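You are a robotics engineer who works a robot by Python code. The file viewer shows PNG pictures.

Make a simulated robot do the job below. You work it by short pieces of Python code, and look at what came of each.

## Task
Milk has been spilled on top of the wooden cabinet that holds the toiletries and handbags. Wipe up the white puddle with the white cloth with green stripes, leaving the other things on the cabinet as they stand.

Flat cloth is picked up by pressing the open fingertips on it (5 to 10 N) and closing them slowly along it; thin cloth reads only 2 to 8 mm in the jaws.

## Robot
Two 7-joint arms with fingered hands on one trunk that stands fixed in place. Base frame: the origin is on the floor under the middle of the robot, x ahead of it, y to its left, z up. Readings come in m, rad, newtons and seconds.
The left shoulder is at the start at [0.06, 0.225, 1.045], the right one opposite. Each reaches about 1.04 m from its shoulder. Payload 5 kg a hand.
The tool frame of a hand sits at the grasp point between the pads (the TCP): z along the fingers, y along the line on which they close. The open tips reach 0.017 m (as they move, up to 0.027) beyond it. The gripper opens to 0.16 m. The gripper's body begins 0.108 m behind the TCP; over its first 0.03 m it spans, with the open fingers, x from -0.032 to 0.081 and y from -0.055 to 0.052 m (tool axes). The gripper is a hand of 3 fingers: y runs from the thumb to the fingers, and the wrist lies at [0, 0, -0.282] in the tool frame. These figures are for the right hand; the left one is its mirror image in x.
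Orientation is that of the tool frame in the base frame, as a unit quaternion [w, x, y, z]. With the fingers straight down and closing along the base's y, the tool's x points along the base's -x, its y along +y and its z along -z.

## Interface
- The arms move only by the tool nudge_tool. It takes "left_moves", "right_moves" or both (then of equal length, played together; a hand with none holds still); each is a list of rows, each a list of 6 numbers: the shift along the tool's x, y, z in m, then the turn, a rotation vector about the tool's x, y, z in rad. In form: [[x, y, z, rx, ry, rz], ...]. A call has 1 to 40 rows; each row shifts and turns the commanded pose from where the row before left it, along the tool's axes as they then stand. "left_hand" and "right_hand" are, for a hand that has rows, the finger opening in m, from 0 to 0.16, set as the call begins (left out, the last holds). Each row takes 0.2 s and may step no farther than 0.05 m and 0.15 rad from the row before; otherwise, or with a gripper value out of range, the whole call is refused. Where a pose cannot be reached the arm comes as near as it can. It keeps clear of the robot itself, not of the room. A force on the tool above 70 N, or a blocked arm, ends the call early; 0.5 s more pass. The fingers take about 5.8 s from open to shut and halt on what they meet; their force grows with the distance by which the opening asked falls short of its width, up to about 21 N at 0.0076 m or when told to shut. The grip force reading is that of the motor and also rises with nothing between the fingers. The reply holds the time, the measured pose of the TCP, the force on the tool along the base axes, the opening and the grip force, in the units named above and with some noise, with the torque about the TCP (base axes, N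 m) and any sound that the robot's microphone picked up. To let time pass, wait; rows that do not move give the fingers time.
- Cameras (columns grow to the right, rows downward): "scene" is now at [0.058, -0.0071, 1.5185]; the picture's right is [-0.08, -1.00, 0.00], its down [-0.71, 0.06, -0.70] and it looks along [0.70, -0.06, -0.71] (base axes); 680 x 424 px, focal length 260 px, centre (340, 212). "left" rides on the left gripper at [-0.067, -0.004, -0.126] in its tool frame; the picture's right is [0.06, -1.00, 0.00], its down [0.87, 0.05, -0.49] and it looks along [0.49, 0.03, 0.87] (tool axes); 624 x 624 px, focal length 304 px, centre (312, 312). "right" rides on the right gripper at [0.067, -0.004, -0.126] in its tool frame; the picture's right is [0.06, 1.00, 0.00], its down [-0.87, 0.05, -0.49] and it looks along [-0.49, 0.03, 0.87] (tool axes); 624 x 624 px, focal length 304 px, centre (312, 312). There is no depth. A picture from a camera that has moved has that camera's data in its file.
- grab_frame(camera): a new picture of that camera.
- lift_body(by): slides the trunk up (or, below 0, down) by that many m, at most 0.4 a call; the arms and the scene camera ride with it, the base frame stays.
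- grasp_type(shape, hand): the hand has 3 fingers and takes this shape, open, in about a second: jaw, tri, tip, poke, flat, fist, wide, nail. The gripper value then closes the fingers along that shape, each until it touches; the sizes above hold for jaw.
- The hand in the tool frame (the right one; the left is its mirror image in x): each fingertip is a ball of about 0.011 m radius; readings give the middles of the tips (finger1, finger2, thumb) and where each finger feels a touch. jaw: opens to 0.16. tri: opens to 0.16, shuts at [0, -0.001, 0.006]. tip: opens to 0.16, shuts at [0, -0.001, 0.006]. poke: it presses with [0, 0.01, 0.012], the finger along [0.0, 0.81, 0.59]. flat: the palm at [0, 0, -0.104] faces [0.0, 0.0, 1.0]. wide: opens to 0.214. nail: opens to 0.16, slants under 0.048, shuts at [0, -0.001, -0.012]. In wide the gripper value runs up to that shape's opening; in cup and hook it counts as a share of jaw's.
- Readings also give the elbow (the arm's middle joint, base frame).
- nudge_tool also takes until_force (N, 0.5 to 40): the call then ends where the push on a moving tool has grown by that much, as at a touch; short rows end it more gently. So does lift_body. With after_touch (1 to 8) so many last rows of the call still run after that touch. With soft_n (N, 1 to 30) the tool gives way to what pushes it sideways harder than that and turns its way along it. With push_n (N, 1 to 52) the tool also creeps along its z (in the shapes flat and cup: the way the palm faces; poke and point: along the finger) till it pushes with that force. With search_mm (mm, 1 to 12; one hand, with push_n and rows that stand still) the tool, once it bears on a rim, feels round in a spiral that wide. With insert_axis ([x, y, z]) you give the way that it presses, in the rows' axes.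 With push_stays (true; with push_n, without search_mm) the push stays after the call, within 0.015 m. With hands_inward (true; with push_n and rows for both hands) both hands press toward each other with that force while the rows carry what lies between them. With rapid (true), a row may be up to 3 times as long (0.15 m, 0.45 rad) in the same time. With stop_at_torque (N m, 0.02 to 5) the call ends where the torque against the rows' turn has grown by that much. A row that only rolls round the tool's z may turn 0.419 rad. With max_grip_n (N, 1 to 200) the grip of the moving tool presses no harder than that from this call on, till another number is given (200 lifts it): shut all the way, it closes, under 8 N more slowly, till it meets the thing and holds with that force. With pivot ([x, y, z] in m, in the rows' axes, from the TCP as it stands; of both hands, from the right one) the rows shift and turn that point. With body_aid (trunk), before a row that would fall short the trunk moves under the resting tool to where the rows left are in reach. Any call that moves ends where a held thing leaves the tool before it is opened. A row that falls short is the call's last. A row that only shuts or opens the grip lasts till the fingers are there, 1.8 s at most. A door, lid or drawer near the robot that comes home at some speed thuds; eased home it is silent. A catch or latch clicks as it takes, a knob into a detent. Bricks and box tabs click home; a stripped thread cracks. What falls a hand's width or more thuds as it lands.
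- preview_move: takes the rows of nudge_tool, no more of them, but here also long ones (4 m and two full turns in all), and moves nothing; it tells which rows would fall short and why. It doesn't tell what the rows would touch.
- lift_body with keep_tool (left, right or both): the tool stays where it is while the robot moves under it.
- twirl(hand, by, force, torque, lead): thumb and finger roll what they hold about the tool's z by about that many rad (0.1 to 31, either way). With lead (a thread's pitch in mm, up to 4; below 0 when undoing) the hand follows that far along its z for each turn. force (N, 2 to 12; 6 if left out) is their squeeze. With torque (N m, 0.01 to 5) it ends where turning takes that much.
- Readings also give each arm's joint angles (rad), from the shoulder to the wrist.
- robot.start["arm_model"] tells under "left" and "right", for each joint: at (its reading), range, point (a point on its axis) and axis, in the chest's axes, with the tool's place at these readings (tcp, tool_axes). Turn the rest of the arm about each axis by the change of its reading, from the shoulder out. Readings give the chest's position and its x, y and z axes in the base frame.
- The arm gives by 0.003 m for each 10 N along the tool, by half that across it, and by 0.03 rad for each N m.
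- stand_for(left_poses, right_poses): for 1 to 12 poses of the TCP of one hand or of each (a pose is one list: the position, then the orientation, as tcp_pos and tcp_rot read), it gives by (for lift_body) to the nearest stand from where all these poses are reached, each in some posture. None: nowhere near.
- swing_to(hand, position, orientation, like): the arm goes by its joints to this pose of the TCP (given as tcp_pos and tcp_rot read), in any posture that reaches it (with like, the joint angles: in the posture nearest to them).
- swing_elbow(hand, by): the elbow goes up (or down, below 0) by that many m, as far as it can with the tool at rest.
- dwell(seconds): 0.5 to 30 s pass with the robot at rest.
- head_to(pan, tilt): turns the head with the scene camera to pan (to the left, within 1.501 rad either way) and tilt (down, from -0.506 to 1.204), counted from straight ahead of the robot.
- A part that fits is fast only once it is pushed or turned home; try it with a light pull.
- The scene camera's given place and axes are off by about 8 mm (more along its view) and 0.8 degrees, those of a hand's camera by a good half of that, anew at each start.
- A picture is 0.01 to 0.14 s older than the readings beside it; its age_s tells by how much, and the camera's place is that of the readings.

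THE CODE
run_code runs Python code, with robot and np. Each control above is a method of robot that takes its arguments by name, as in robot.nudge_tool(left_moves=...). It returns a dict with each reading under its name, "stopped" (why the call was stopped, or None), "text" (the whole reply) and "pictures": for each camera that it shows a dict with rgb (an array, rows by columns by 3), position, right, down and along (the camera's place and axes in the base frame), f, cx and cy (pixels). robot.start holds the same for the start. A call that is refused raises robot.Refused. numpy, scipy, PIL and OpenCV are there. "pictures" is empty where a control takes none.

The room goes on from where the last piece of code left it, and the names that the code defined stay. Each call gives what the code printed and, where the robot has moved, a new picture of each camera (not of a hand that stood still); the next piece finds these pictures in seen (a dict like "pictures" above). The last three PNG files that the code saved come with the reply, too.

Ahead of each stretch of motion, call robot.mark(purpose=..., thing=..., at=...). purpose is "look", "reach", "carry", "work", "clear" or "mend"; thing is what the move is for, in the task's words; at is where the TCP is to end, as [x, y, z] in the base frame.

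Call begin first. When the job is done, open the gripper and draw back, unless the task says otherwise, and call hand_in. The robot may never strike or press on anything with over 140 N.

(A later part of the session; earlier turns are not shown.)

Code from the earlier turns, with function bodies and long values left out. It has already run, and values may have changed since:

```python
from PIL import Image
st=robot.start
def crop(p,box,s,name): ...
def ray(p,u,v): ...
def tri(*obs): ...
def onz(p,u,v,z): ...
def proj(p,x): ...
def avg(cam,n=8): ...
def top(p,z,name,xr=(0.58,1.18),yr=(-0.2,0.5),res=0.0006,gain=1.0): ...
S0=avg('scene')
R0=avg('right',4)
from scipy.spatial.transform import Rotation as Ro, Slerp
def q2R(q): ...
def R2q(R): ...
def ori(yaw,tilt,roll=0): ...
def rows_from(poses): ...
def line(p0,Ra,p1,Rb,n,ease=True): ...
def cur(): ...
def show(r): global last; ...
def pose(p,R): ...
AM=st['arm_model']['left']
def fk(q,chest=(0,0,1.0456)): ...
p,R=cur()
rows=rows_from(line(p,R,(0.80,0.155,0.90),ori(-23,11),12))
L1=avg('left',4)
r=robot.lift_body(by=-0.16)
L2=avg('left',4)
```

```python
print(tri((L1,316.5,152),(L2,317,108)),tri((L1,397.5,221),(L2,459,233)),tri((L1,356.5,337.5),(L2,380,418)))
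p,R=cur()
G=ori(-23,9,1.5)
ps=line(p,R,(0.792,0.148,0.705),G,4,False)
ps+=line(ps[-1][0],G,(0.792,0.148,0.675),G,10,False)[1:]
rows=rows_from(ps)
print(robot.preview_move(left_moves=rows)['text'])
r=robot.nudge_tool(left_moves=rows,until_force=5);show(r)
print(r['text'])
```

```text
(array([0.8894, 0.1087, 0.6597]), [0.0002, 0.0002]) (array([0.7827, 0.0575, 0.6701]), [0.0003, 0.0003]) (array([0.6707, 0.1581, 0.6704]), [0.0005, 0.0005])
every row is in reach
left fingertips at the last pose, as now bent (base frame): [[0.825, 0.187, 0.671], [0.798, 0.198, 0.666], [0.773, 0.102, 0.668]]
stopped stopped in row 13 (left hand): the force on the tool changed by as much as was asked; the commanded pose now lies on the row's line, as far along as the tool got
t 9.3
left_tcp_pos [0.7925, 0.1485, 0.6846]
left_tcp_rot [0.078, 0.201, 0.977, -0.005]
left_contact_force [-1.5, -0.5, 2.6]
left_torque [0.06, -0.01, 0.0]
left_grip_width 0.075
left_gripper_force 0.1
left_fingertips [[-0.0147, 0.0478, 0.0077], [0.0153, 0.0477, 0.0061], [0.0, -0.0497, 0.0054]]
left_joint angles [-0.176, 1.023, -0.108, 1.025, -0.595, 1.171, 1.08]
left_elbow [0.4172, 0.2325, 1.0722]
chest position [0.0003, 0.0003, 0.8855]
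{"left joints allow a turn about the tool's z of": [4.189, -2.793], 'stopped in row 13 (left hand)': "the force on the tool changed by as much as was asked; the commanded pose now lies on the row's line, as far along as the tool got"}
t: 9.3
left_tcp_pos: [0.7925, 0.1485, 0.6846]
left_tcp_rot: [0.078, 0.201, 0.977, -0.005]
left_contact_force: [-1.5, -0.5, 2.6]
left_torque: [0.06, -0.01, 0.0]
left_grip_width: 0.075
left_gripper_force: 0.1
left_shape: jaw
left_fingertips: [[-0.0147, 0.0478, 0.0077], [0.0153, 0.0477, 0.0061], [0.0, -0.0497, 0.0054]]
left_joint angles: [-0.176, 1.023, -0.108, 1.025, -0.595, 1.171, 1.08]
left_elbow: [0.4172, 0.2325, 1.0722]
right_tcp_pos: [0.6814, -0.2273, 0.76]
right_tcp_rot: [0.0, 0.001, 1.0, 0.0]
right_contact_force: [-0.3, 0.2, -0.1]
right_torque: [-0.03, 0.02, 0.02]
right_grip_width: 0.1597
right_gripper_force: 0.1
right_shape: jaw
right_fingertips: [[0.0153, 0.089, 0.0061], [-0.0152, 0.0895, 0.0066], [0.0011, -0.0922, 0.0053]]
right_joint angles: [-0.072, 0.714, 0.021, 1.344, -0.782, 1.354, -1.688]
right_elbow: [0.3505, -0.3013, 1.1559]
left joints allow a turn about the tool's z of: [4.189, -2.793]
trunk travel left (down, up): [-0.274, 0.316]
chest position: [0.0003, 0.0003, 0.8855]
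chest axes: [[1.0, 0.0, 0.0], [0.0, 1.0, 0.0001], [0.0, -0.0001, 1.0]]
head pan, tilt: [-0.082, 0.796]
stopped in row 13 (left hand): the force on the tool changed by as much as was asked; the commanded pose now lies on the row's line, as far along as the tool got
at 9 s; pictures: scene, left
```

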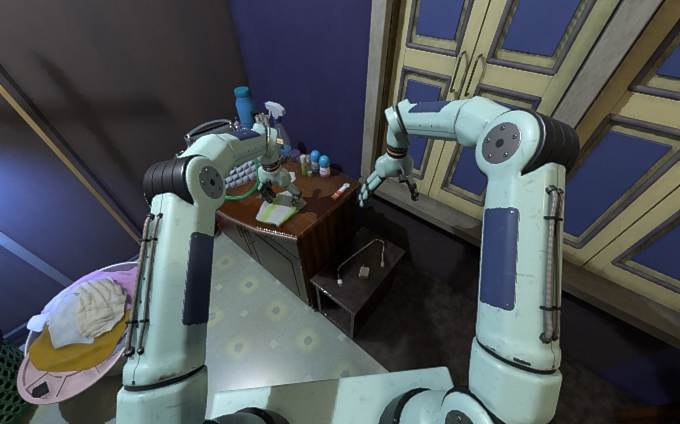

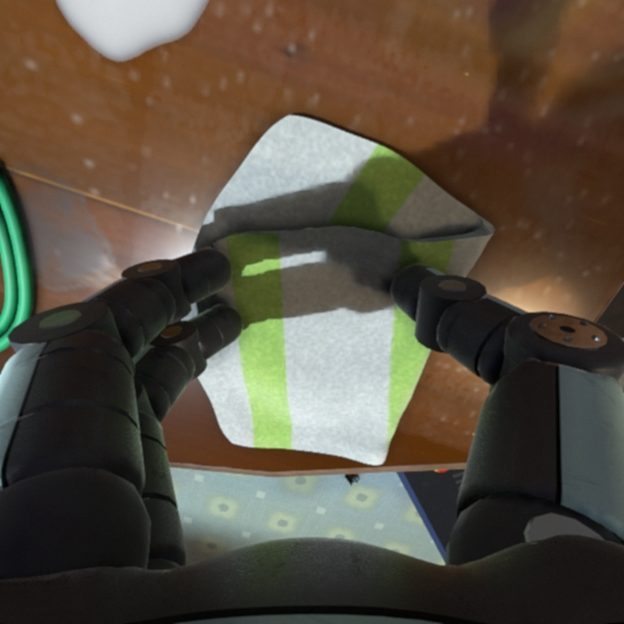

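```python
Z=[0.]*6
r=robot.nudge_tool(left_moves=[Z]*3,push_n=8);show(r)
r=robot.nudge_tool(left_moves=[Z]*17,left_hand=0.0,push_n=8);show(r)
```

```text
stopped None
t 10.0
left_tcp_pos [0.7917, 0.1485, 0.6839]
left_tcp_rot [0.079, 0.201, 0.977, -0.004]
left_contact_force [-0.2, 0.2, 6.2]
left_torque [0.14, -0.01, 0.03]
left_grip_width 0.0749
left_gripper_force 0.1
left_fingertips [[-0.0147, 0.0478, 0.0077], [0.0153, 0.0477, 0.0061], [0.0, -0.0497, 0.0054]]
left_joint angles [-0.176, 1.025, -0.11, 1.025, -0.595, 1.168, 1.082]
left_elbow [0.4177, 0.2292, 1.0729]
chest position [0.0001, 0.0003, 0.8855]
{'left_mean force': [-0.67, 0.18, 4.88], 'right_mean force': [0.22, 0.13, -0.18], "left joints allow a turn about the tool's z of": [4.189, -2.793]}
stopped None
t 18.0
left_tcp_pos [0.7932, 0.1484, 0.6828]
left_tcp_rot [0.079, 0.2, 0.977, -0.005]
left_contact_force [-0.7, 0.1, 8.6]
left_torque [0.05, 0.06, 0.02]
left_grip_width 0.0075
left_gripper_force 21.0
left_fingertips [[-0.0157, 0.0115, 0.0062], [0.0155, 0.0143, 0.0047], [0.0, -0.0132, 0.004]]
left_joint angles [-0.175, 1.028, -0.11, 1.019, -0.593, 1.168, 1.08]
left_elbow [0.4186, 0.2314, 1.0722]
chest position [0.0, 0.0003, 0.8855]
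{'left_mean force': [-0.7, 0.45, 7.48], 'right_mean force': [0.08, -0.02, 0.04], "left joints allow a turn about the tool's z of": [4.189, -2.793]}
at 18 s; pictures: scene, left
```

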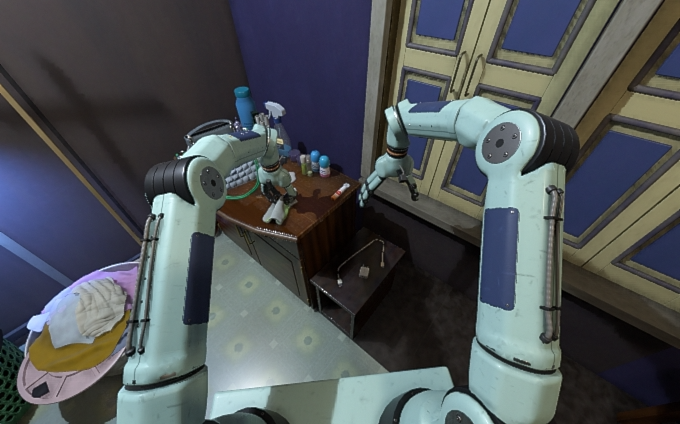

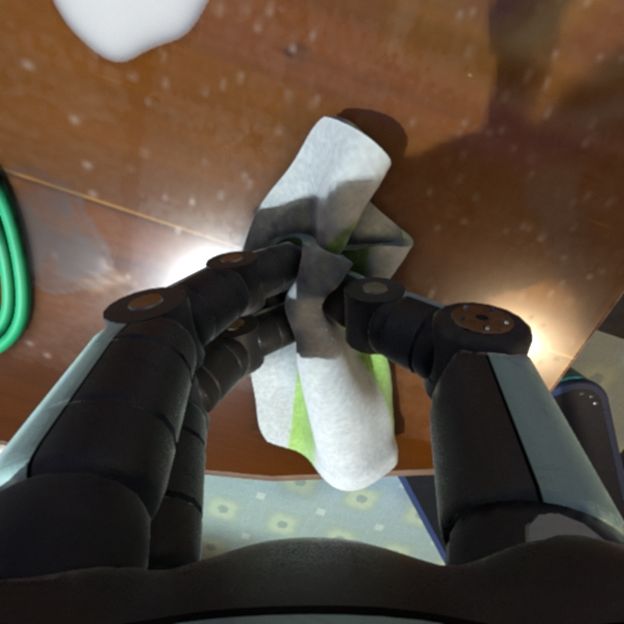

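```python
p,R=cur()
W=ori(-12,50)
n=14
ps=line(p,R,(0.90,0.155,0.708),W,n)
ps=[(np.array([q[0],q[1],p[2]+(0.708-p[2])*min(1,i/4)+0.008*np.sin(np.pi*i/n)]),Rq) for i,(q,Rq) in enumerate(ps)]
# keep the first rows almost vertical
ps=[(np.r_[p[:2]+(q[:2]-p[:2])*min(1,i/4),q[2]],Rq) for i,(q,Rq) in enumerate(ps)]
rows=rows_from(ps)
for tl in (45,50,55):
    print(tl,robot.preview_move(left_moves=rows_from(ps+line(ps[-1][0],W,(1.02,0.14,0.69),ori(-12,tl),12,False)[1:]))['text'])
robot.mark(purpose='carry',thing='white cloth with green stripes',at=[0.90,0.155,0.708])
r=robot.nudge_tool(left_moves=rows);show(r)
L3=avg('left',4);S3=avg('scene',6)
crop(S3,(240,130,360,240),8,'s.png')
top(L3,0.661,'t.png',xr=(0.78,1.18),yr=(-0.05,0.35),res=0.0004);
```

```text
45 left hand would fall short: row 26 (row 26: the arm is stretched; short by 0.005 m and 0.0 rad; no clear posture reaches the last pose from here; it does with the tool turned by [-0.105, -0.506, 0.0] rad about the base axes; with body_aid the robot looks for a place from which the rows are in reach)
left fingertips at the last pose, as now bent (base frame): [[1.037, 0.147, 0.691], [1.015, 0.156, 0.672], [1.019, 0.127, 0.683]]
50 every row is in reach
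left fingertips at the last pose, as now bent (base frame): [[1.037, 0.148, 0.692], [1.016, 0.156, 0.671], [1.02, 0.127, 0.683]]
55 every row is in reach
left fingertips at the last pose, as now bent (base frame): [[1.036, 0.148, 0.694], [1.017, 0.156, 0.671], [1.02, 0.127, 0.683]]
stopped None
t 21.4
left_tcp_pos [0.9001, 0.1559, 0.7027]
left_tcp_rot [0.42, 0.098, 0.901, -0.046]
left_contact_force [0.6, 0.4, 0.2]
left_torque [0.01, 0.0, 0.01]
left_grip_width 0.0071
left_gripper_force 21.3
left_fingertips [[-0.0152, 0.0122, 0.0071], [0.0145, 0.0142, 0.0037], [0.0002, -0.0113, 0.0046]]
left_joint angles [-0.154, 0.944, -0.197, 1.4, -0.316, -0.047, 1.649]
left_elbow [0.4074, 0.2515, 1.0899]
chest position [0.0004, 0.0003, 0.8855]
{"left joints allow a turn about the tool's z of": [6.283, -3.142]}
at 21 s; pictures: scene, left, s.png, t.png
```

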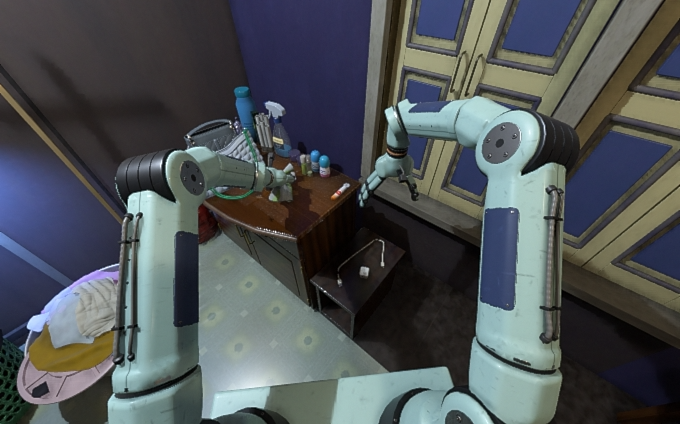

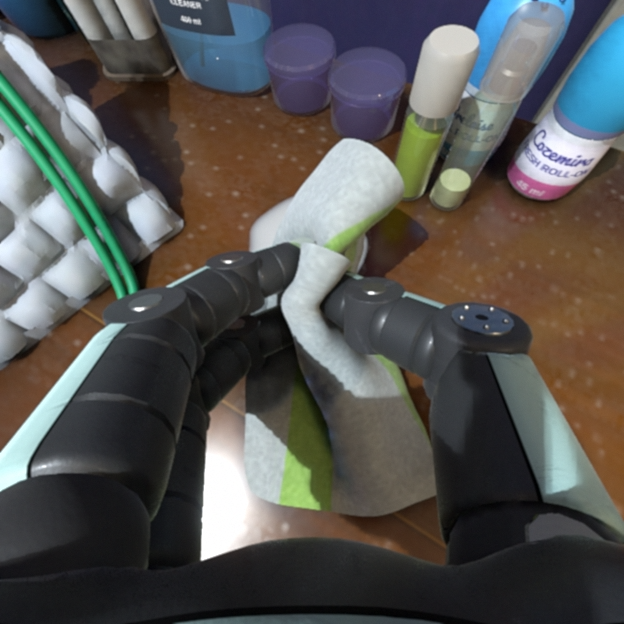

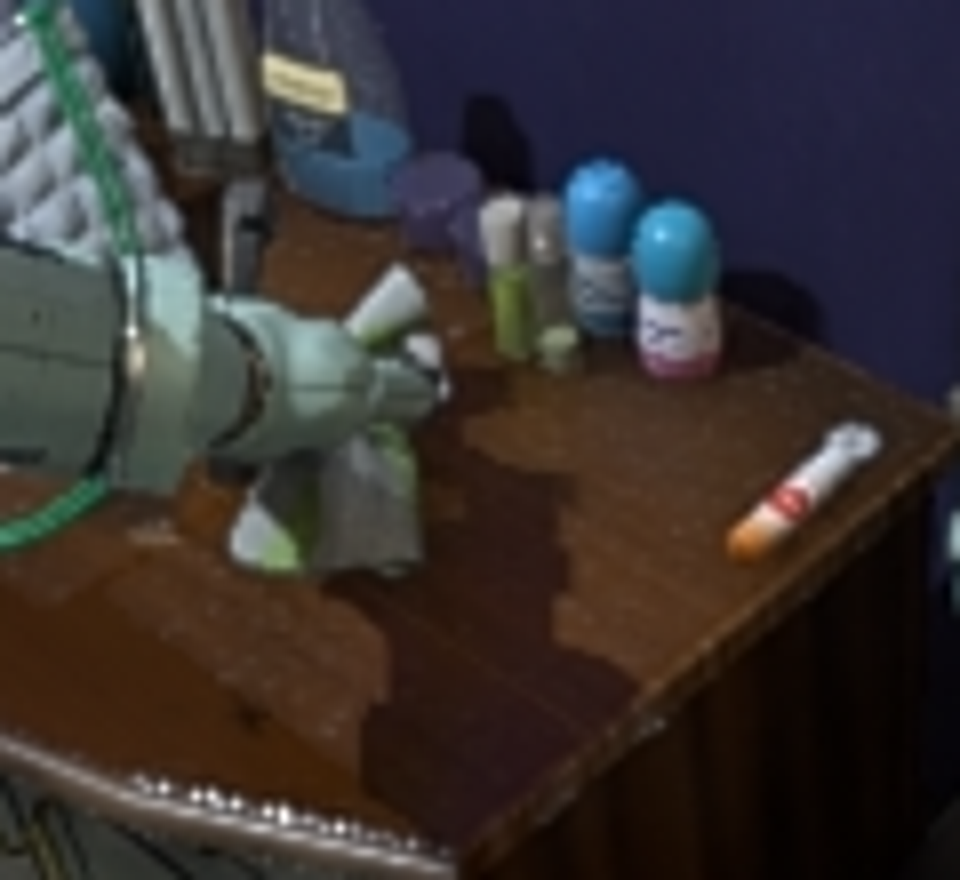

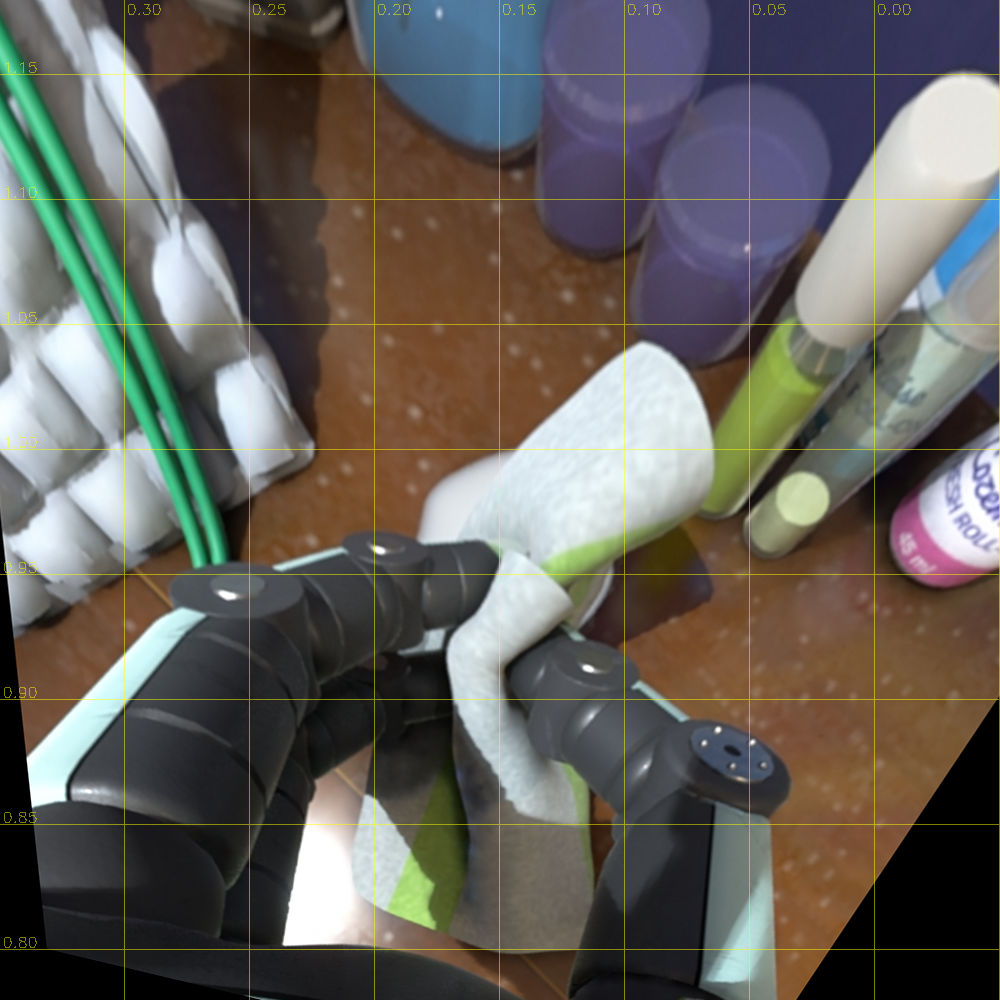

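```python
print('tip',tri((L3,348,140),(S3,240+400/8,130+265/8)),'tipR',tri((L3,402,190),(S3,240+426/8,130+310/8)))
print('tube top',tri((L3,454,40),(S3,240+503/8,130+203/8)))
p,R=cur()
robot.mark(purpose='work',thing='white puddle',at=[0.912,0.153,0.69])
rows=rows_from(line(p,R,(0.914,0.153,0.684),R,10,False))
r=robot.nudge_tool(left_moves=rows,until_force=5);show(r)
```

```text
tip (array([0.9522, 0.1231, 0.7414]), [0.0009, 0.0009]) tipR (array([0.9234, 0.109 , 0.7355]), [0.0007, 0.0007])
tube top (array([0.9795, 0.0696, 0.7557]), [0.0024, 0.0024])
stopped stopped in row 10 (left hand): the force on the tool changed by as much as was asked; the commanded pose now lies on the row's line, as far along as the tool got
t 24.0
left_tcp_pos [0.9114, 0.152, 0.6904]
left_tcp_rot [0.423, 0.098, 0.9, -0.045]
left_contact_force [0.9, 0.7, 2.1]
left_torque [0.05, 0.0, -0.01]
left_grip_width 0.007
left_gripper_force 21.0
left_fingertips [[-0.0152, 0.0122, 0.0071], [0.0145, 0.0142, 0.0037], [0.0002, -0.0113, 0.0046]]
left_joint angles [-0.14, 0.991, -0.188, 1.344, -0.312, -0.038, 1.639]
left_elbow [0.4156, 0.2497, 1.0761]
chest position [0.0003, 0.0004, 0.8854]
{"left joints allow a turn about the tool's z of": [6.283, -3.142], 'stopped in row 10 (left hand)': "the force on the tool changed by as much as was asked; the commanded pose now lies on the row's line, as far along as the tool got"}
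at 24 s; pictures: scene, left
```

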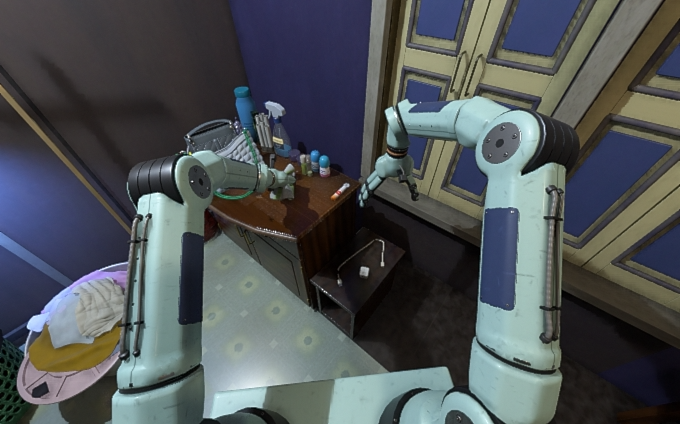

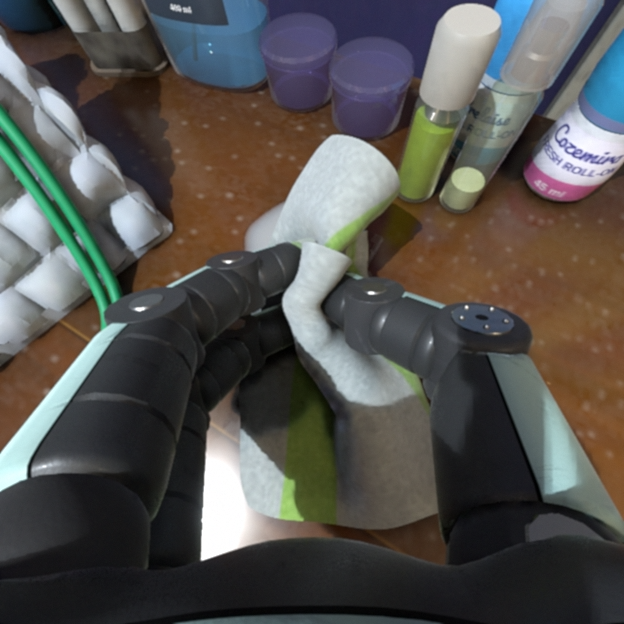

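```python
p,R=cur()
robot.mark(purpose='work',thing='white puddle',at=[1.005,0.146,0.69])
rows=rows_from(line(p,R,(1.005,0.146,p[2]),R,20))
r=robot.nudge_tool(left_moves=rows,push_n=5);show(r)
def look(z=0.661):
    Lx=avg('left',4);Sx=avg('scene',6)
    crop(Sx,(240,130,360,240),8,'s.png')
    top(Lx,z,'t.png',xr=(0.78,1.18),yr=(-0.05,0.35),res=0.0004)
    return Lx,Sx
L4,S4=look()
```

```text
stopped None
t 28.4
left_tcp_pos [0.9996, 0.1486, 0.692]
left_tcp_rot [0.422, 0.098, 0.9, -0.046]
left_contact_force [-1.6, -0.4, 0.3]
left_torque [0.05, 0.03, -0.02]
left_grip_width 0.0069
left_gripper_force 20.7
left_fingertips [[-0.0152, 0.0122, 0.0071], [0.0145, 0.0142, 0.0037], [0.0002, -0.0113, 0.0046]]
left_joint angles [-0.035, 1.243, -0.002, 0.768, -0.4, 0.34, 1.405]
left_elbow [0.4537, 0.2453, 0.9771]
chest position [0.0003, 0.0004, 0.8855]
{"left joints allow a turn about the tool's z of": [4.712, -2.443]}
at 28 s; pictures: scene, left, s.png, t.png
```

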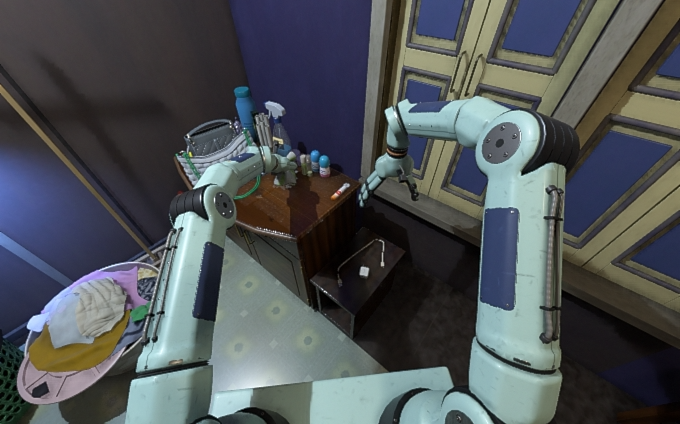

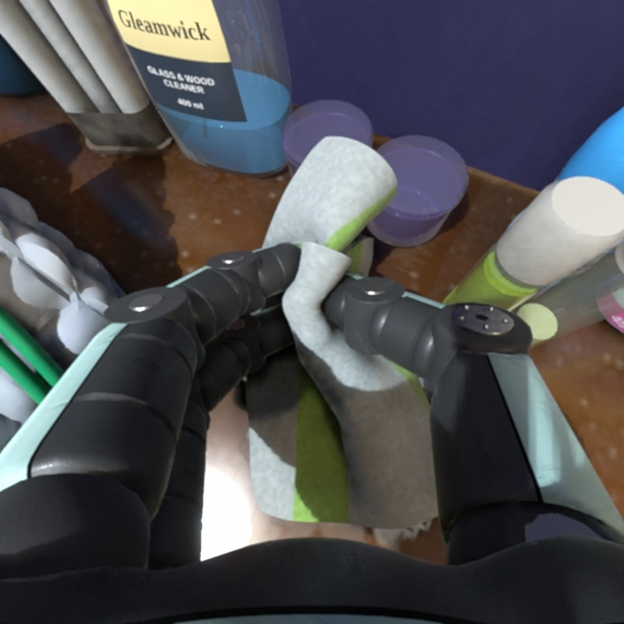

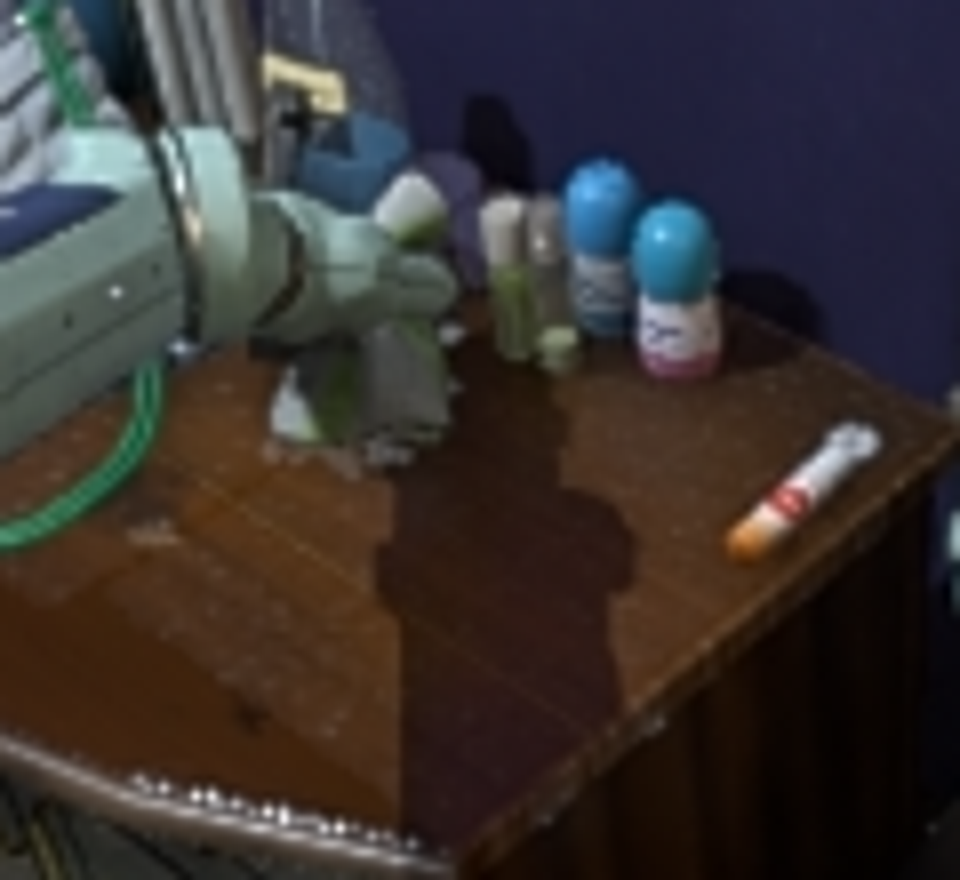

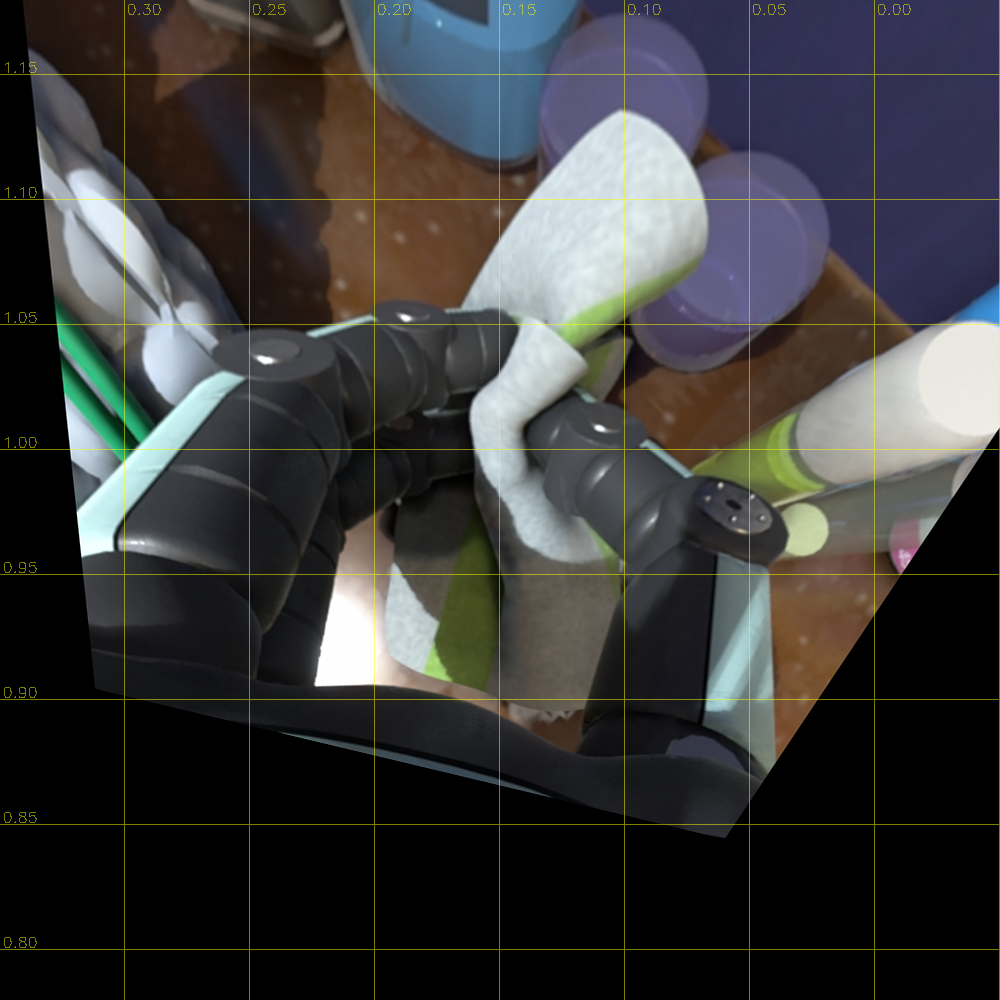

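```python
from scipy.interpolate import CubicSpline, PchipInterpolator
def path(pts,step,Rs=None,R=None):
    pts=np.array(pts,float);d=np.r_[0,np.cumsum(np.linalg.norm(np.diff(pts,axis=0),axis=1))]
    cs=PchipInterpolator(d,pts);n=int(np.ceil(d[-1]/step));s=np.linspace(0,d[-1],n+1)
    if Rs is None: return [(cs(t),R) for t in s]
    sl=Slerp(d,Ro.concatenate(Rs));return [(cs(t),sl(min(t,d[-1]))) for t in s]
p,R=cur()
zc=0.6885
ps=path([p,(1.008,0.149,zc),(1.012,0.153,zc),(1.008,0.159,zc),(0.98,0.163,zc),(0.92,0.166,zc),(0.865,0.160,zc)],0.0055,R=R)
print(len(ps))
robot.mark(purpose='work',thing='white puddle',at=[0.865,0.16,0.69])
r=robot.nudge_tool(left_moves=rows_from(ps));show(r)
L5,S5=look()
```

```text
32
stopped None
t 34.9
left_tcp_pos [0.8661, 0.1593, 0.6899]
left_tcp_rot [0.424, 0.098, 0.899, -0.044]
left_contact_force [1.9, 0.4, 3.4]
left_torque [0.05, -0.03, -0.03]
left_grip_width 0.007
left_gripper_force 21.0
left_fingertips [[-0.0152, 0.0122, 0.0071], [0.0145, 0.0142, 0.0037], [0.0002, -0.0113, 0.0046]]
left_joint angles [-0.178, 0.904, -0.237, 1.552, -0.18, -0.178, 1.59]
left_elbow [0.3948, 0.2521, 1.1109]
chest position [0.0002, 0.0003, 0.8855]
{"left joints allow a turn about the tool's z of": [6.283, -3.84]}
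at 35 s; pictures: scene, left, s.png, t.png
```

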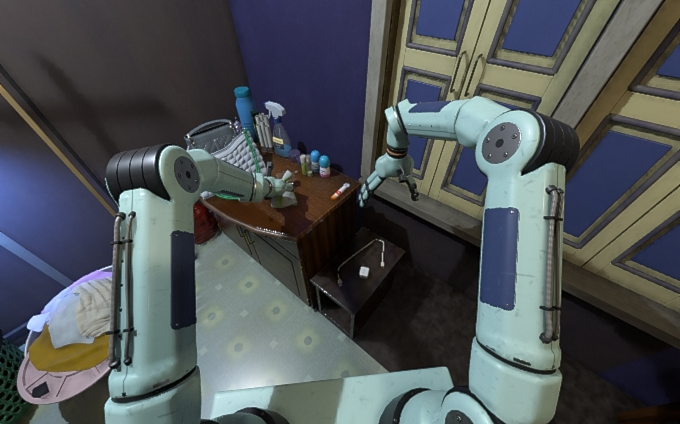

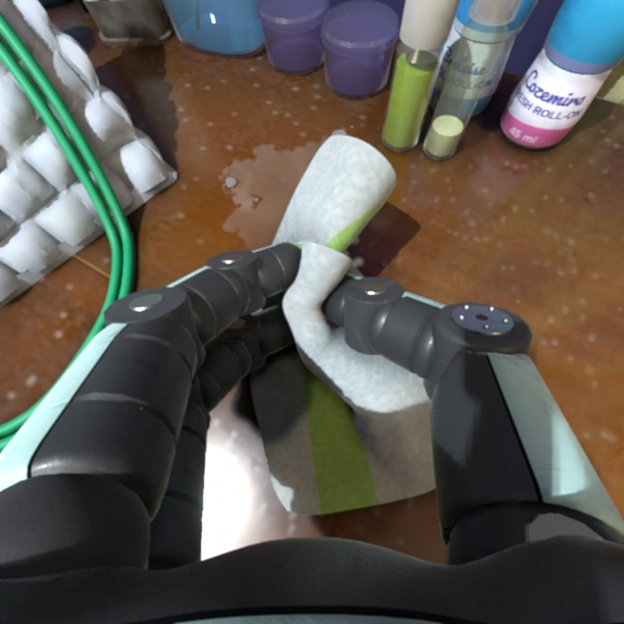

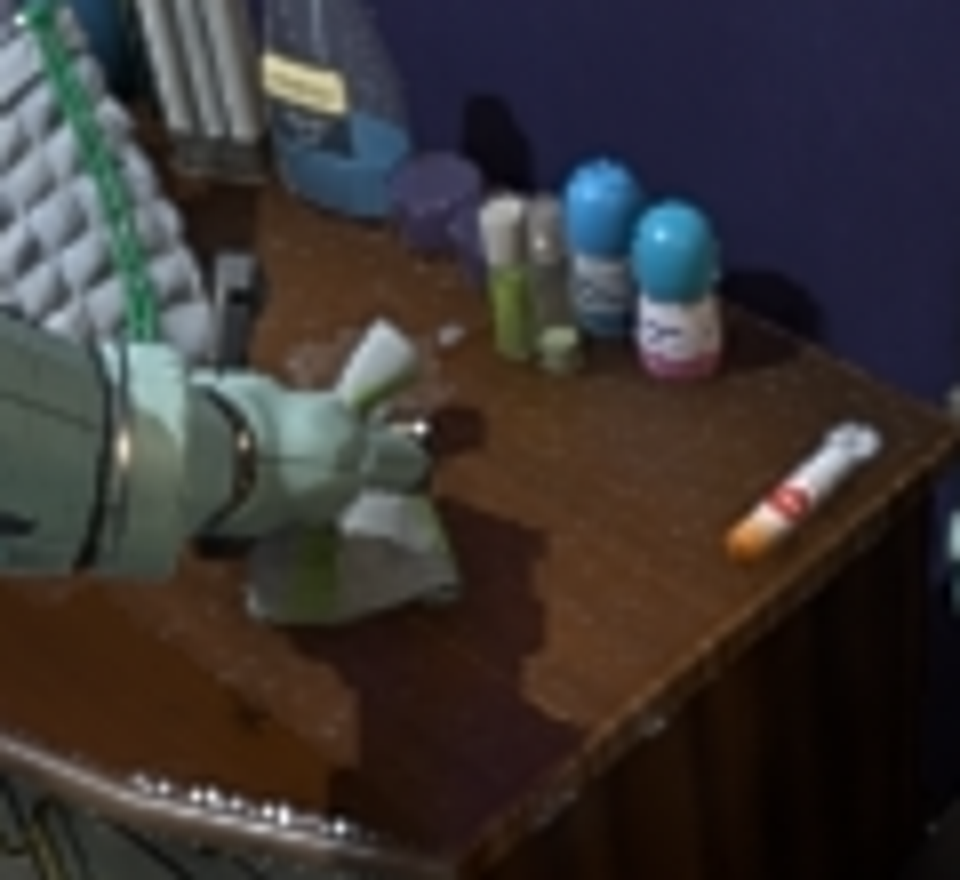

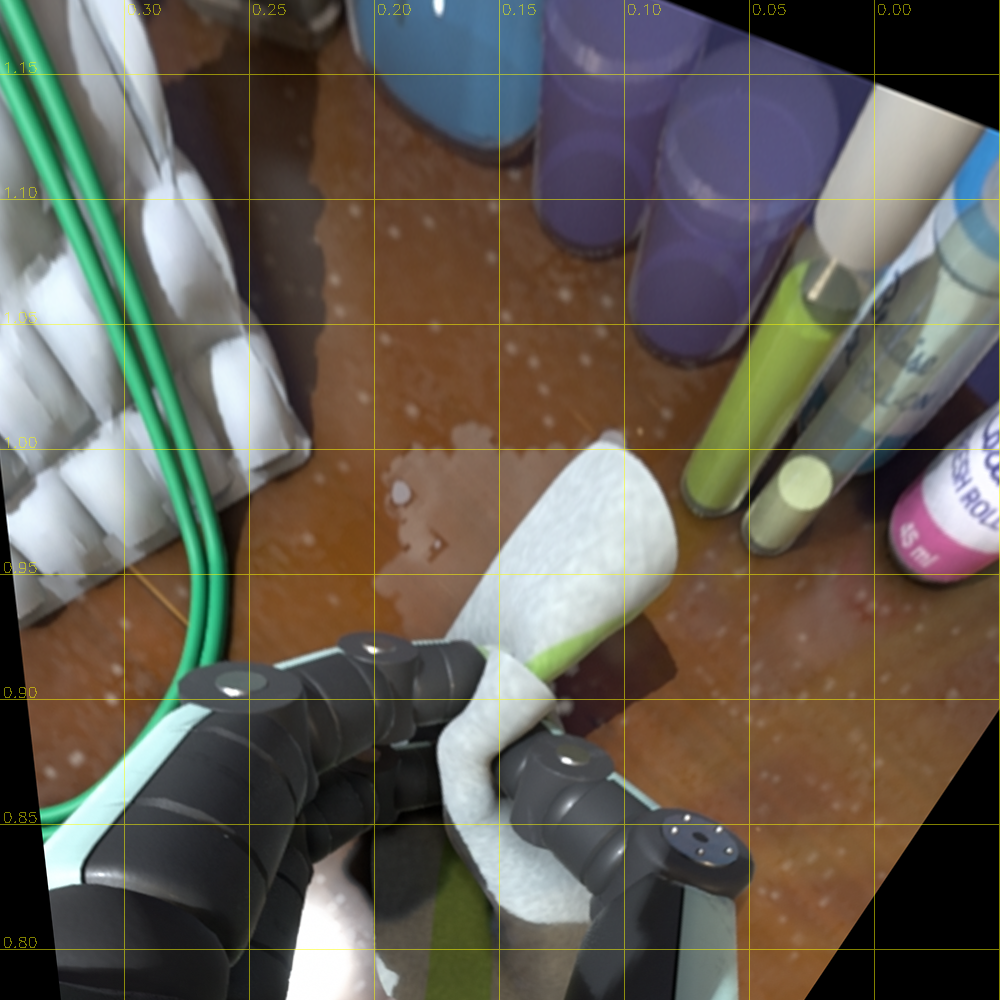

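```python
pc,Rc=ps[-1]
zc=0.6872
W2=ori(-14,54)
pts=[pc,(0.885,0.142,zc),(0.93,0.135,zc),(0.985,0.139,zc),(1.017,0.141,zc),(1.029,0.151,zc),(1.030,0.163,zc),(1.02,0.170,zc)]
Rs=[Rc,Rc,ori(-13,52),W2,W2,W2,W2,W2]
psA=path(pts,0.0055,Rs=Rs);print(len(psA))
print(robot.preview_move(left_moves=rows_from(psA))['text'])
robot.mark(purpose='work',thing='white puddle',at=[1.02,0.17,0.69])
r=robot.nudge_tool(left_moves=rows_from(psA));show(r)
L6,S6=look()
```

```text
38
every row is in reach
left fingertips at the last pose, as now bent (base frame): [[1.037, 0.177, 0.694], [1.018, 0.184, 0.672], [1.021, 0.157, 0.684]]
stopped None
t 42.7
left_tcp_pos [1.0227, 0.17, 0.689]
left_tcp_rot [0.454, 0.104, 0.883, -0.053]
left_contact_force [1.8, -1.8, 4.4]
left_torque [0.0, -0.06, -0.05]
left_grip_width 0.0071
left_gripper_force 21.0
left_fingertips [[-0.0152, 0.0122, 0.0071], [0.0145, 0.0142, 0.0037], [0.0002, -0.0113, 0.0046]]
left_joint angles [0.054, 1.307, 0.138, 0.656, -0.41, 0.321, 1.271]
left_elbow [0.4609, 0.2617, 0.9423]
chest position [0.0001, 0.0003, 0.8851]
{"left joints allow a turn about the tool's z of": [4.538, -2.443]}
at 43 s; pictures: scene, left, s.png, t.png
```

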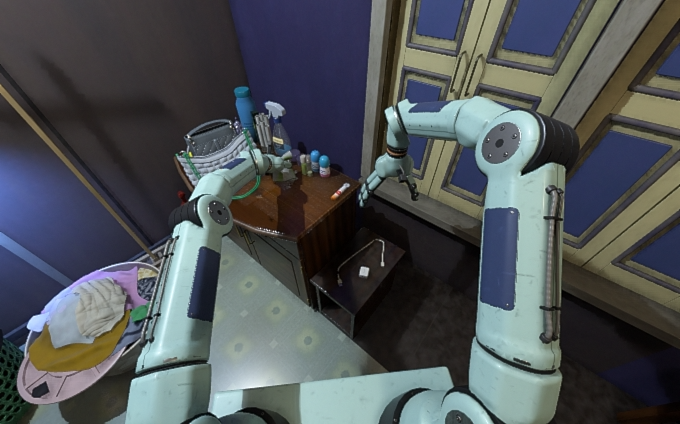

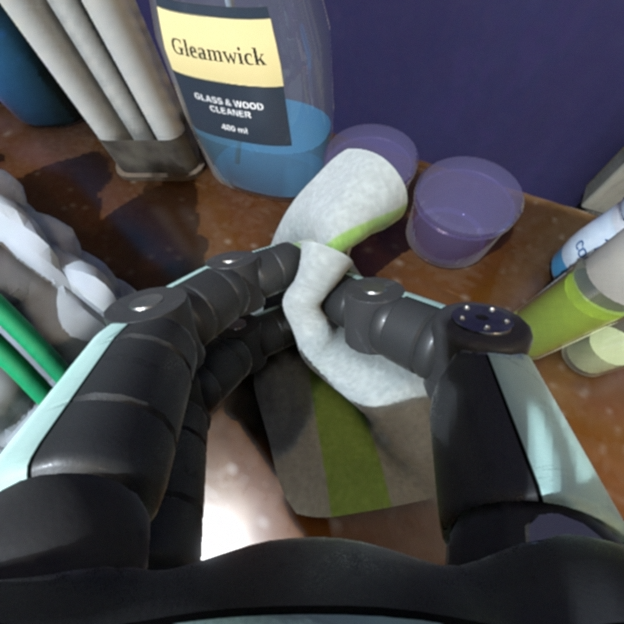

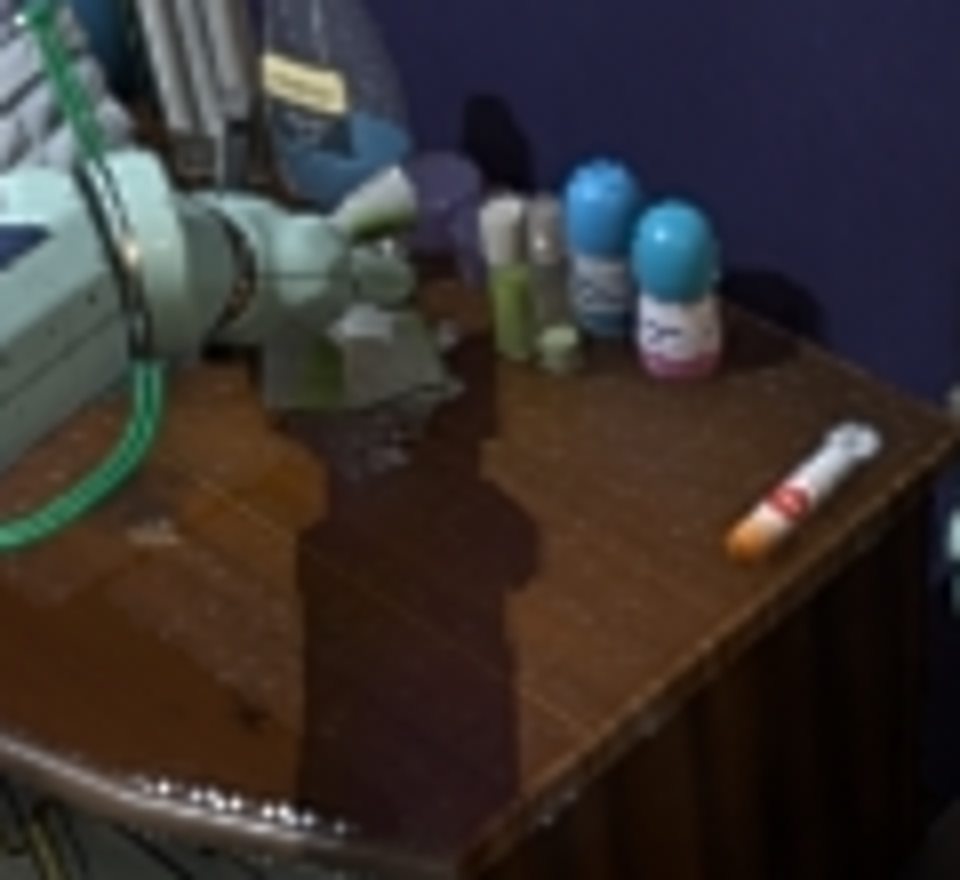

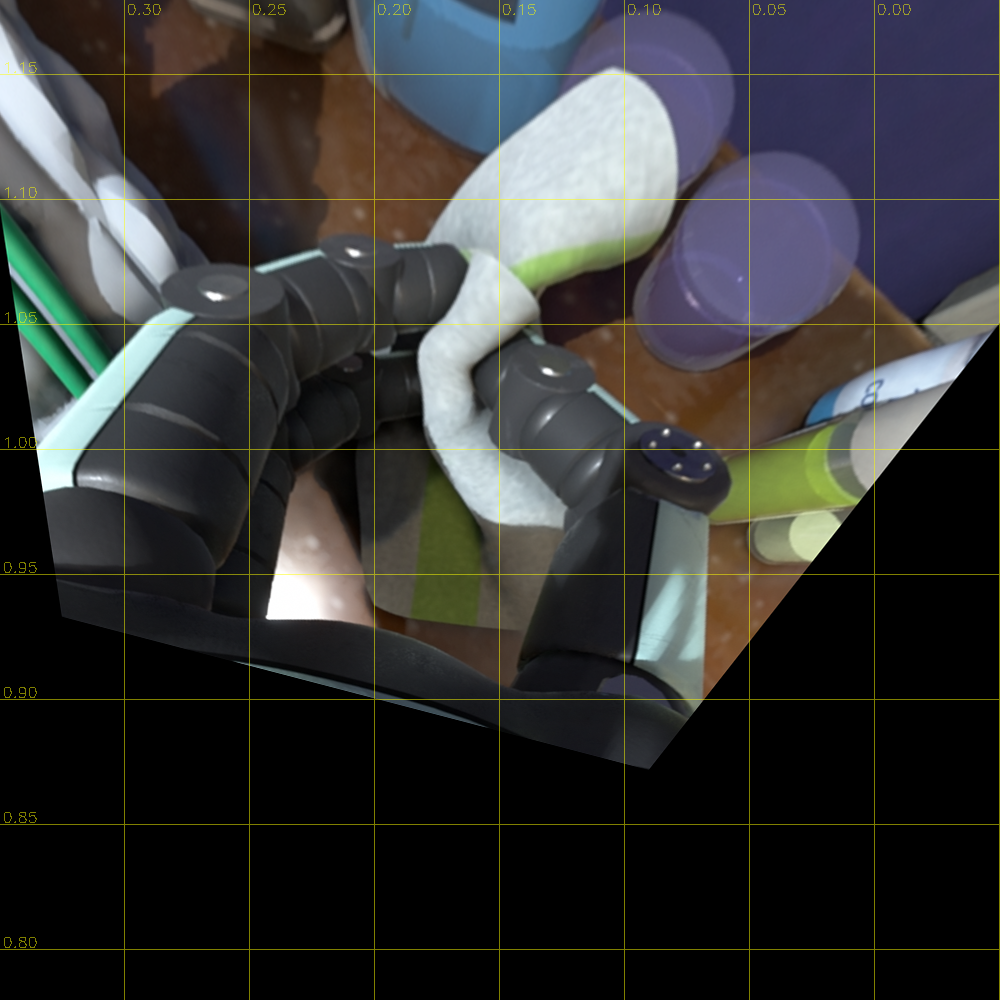

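```python
S6=avg('scene',24)
kw=dict(xr=(0.76,1.06),yr=(0.04,0.26),res=0.0004,gain=2.2)
ims=[]
for Sx in (S4,S5,S6):
    top(Sx,0.661,'tmp.png',**kw);ims.append(np.array(Image.open('tmp.png')))
import os;os.remove('tmp.png')
Image.fromarray(np.hstack(ims)).save('c.png')
crop(L5,(190,110,430,310),5,'l.png')
```

```text
at 43 s; pictures: c.png, l.png
```

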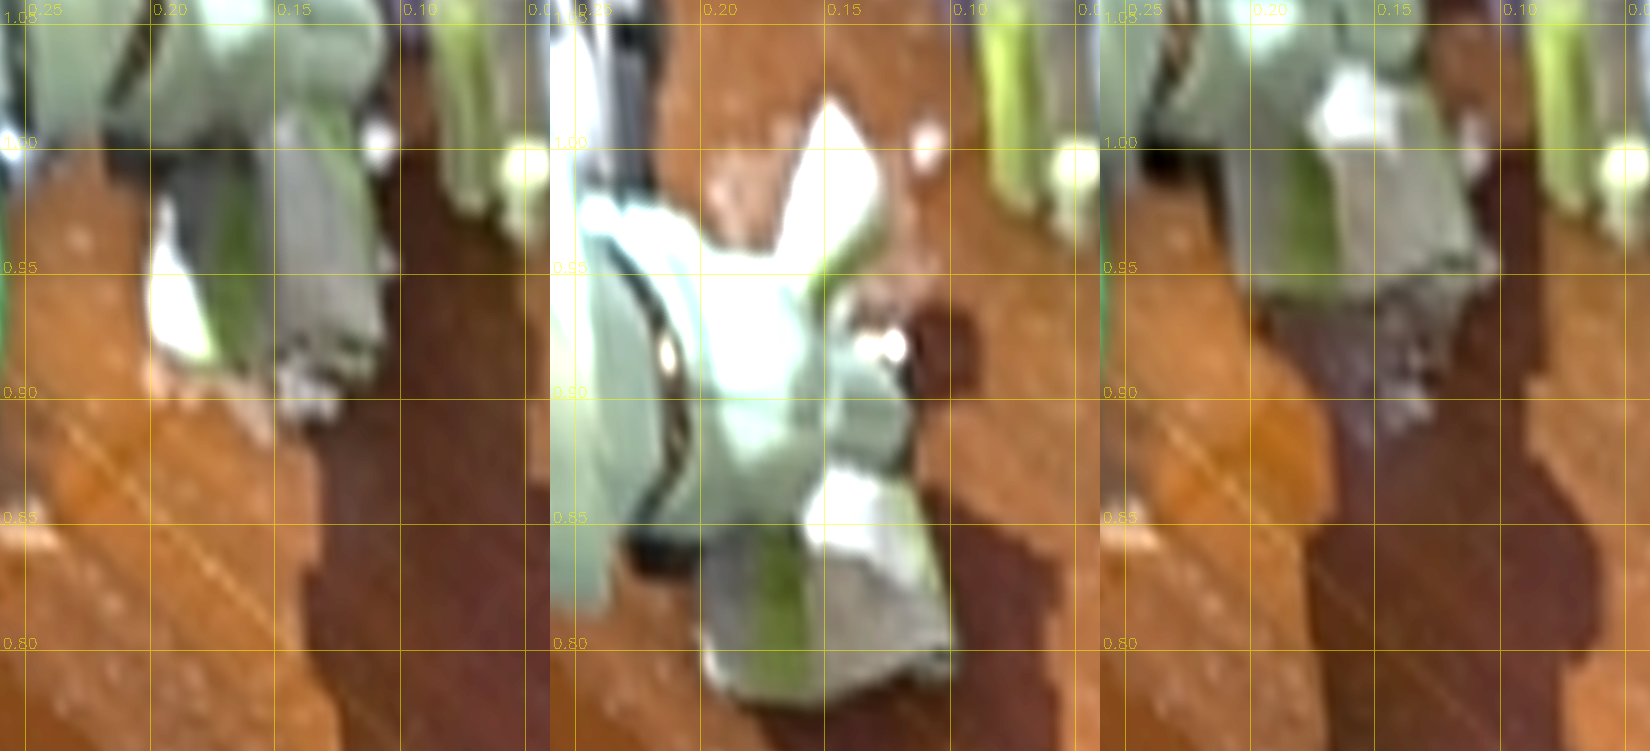

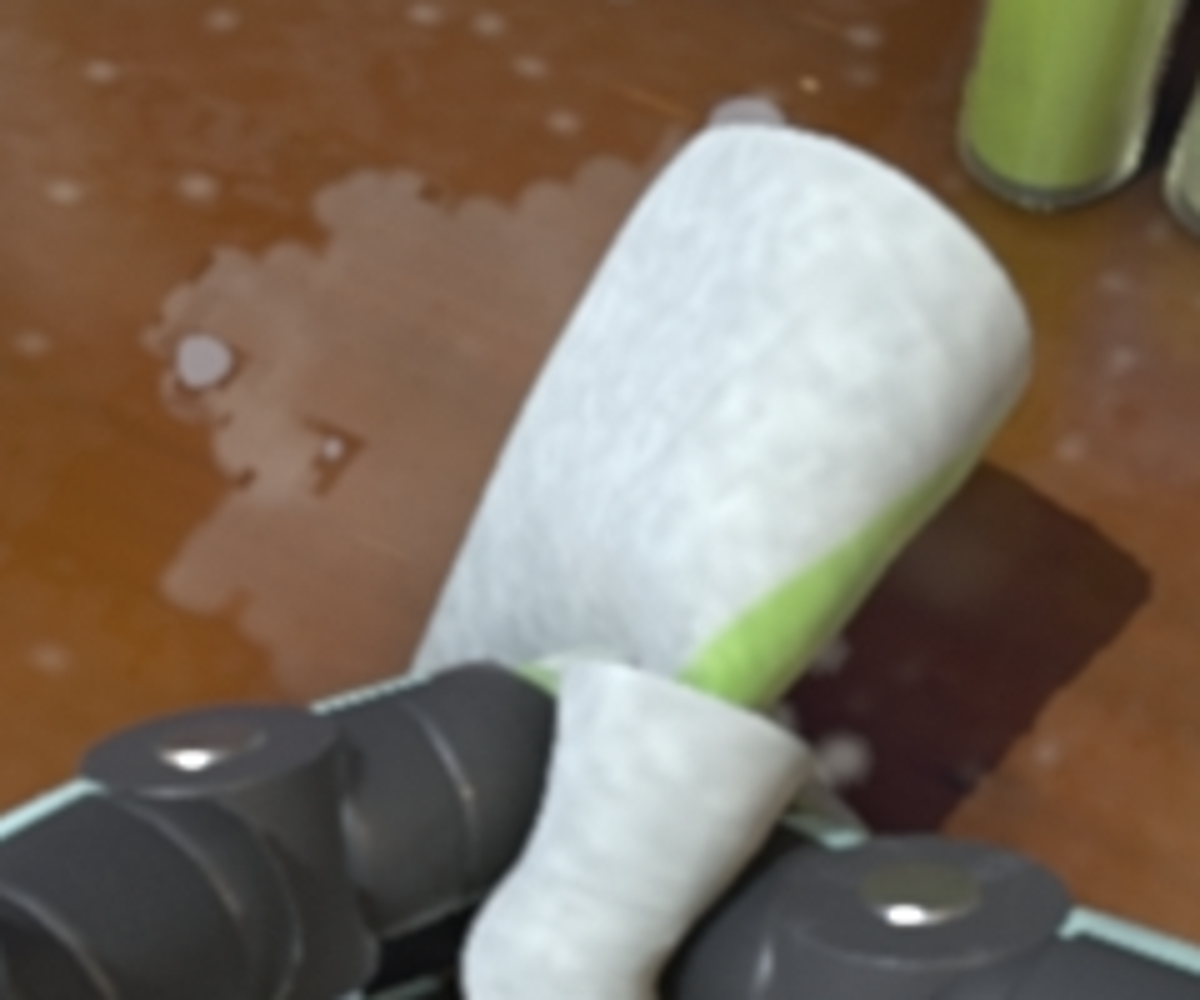

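```python
pc,Rc=psA[-1]
zc=0.6865
W3=ori(-16,46)
pts=[pc,(0.99,0.173,zc),(0.945,0.172,zc),(0.915,0.150,zc),(0.895,0.122,zc),(0.872,0.105,zc-0.0005)]
Rs=[Rc,Rc,ori(-14,51),ori(-15,49),ori(-15,47),W3]
psB=path(pts,0.005,Rs=Rs);print(len(psB))
robot.mark(purpose='work',thing='white puddle',at=[0.872,0.105,0.688])
r=robot.nudge_tool(left_moves=rows_from(psB));show(r)
L7,S7=look()
```

```text
37
stopped None
t 50.2
left_tcp_pos [0.8737, 0.1051, 0.6886]
left_tcp_rot [0.391, 0.127, 0.91, -0.051]
left_contact_force [2.3, 2.4, 7.5]
left_torque [0.16, -0.06, -0.02]
left_grip_width 0.0072
left_gripper_force 21.0
left_fingertips [[-0.0152, 0.0122, 0.0071], [0.015, 0.015, 0.0034], [0.0002, -0.0113, 0.0046]]
left_joint angles [-0.234, 0.956, -0.222, 1.435, -0.208, -0.002, 1.539]
left_elbow [0.4028, 0.2259, 1.0969]
chest position [0.0001, 0.0002, 0.8852]
{"left joints allow a turn about the tool's z of": [6.283, -4.538]}
at 50 s; pictures: scene, left, s.png, t.png
```

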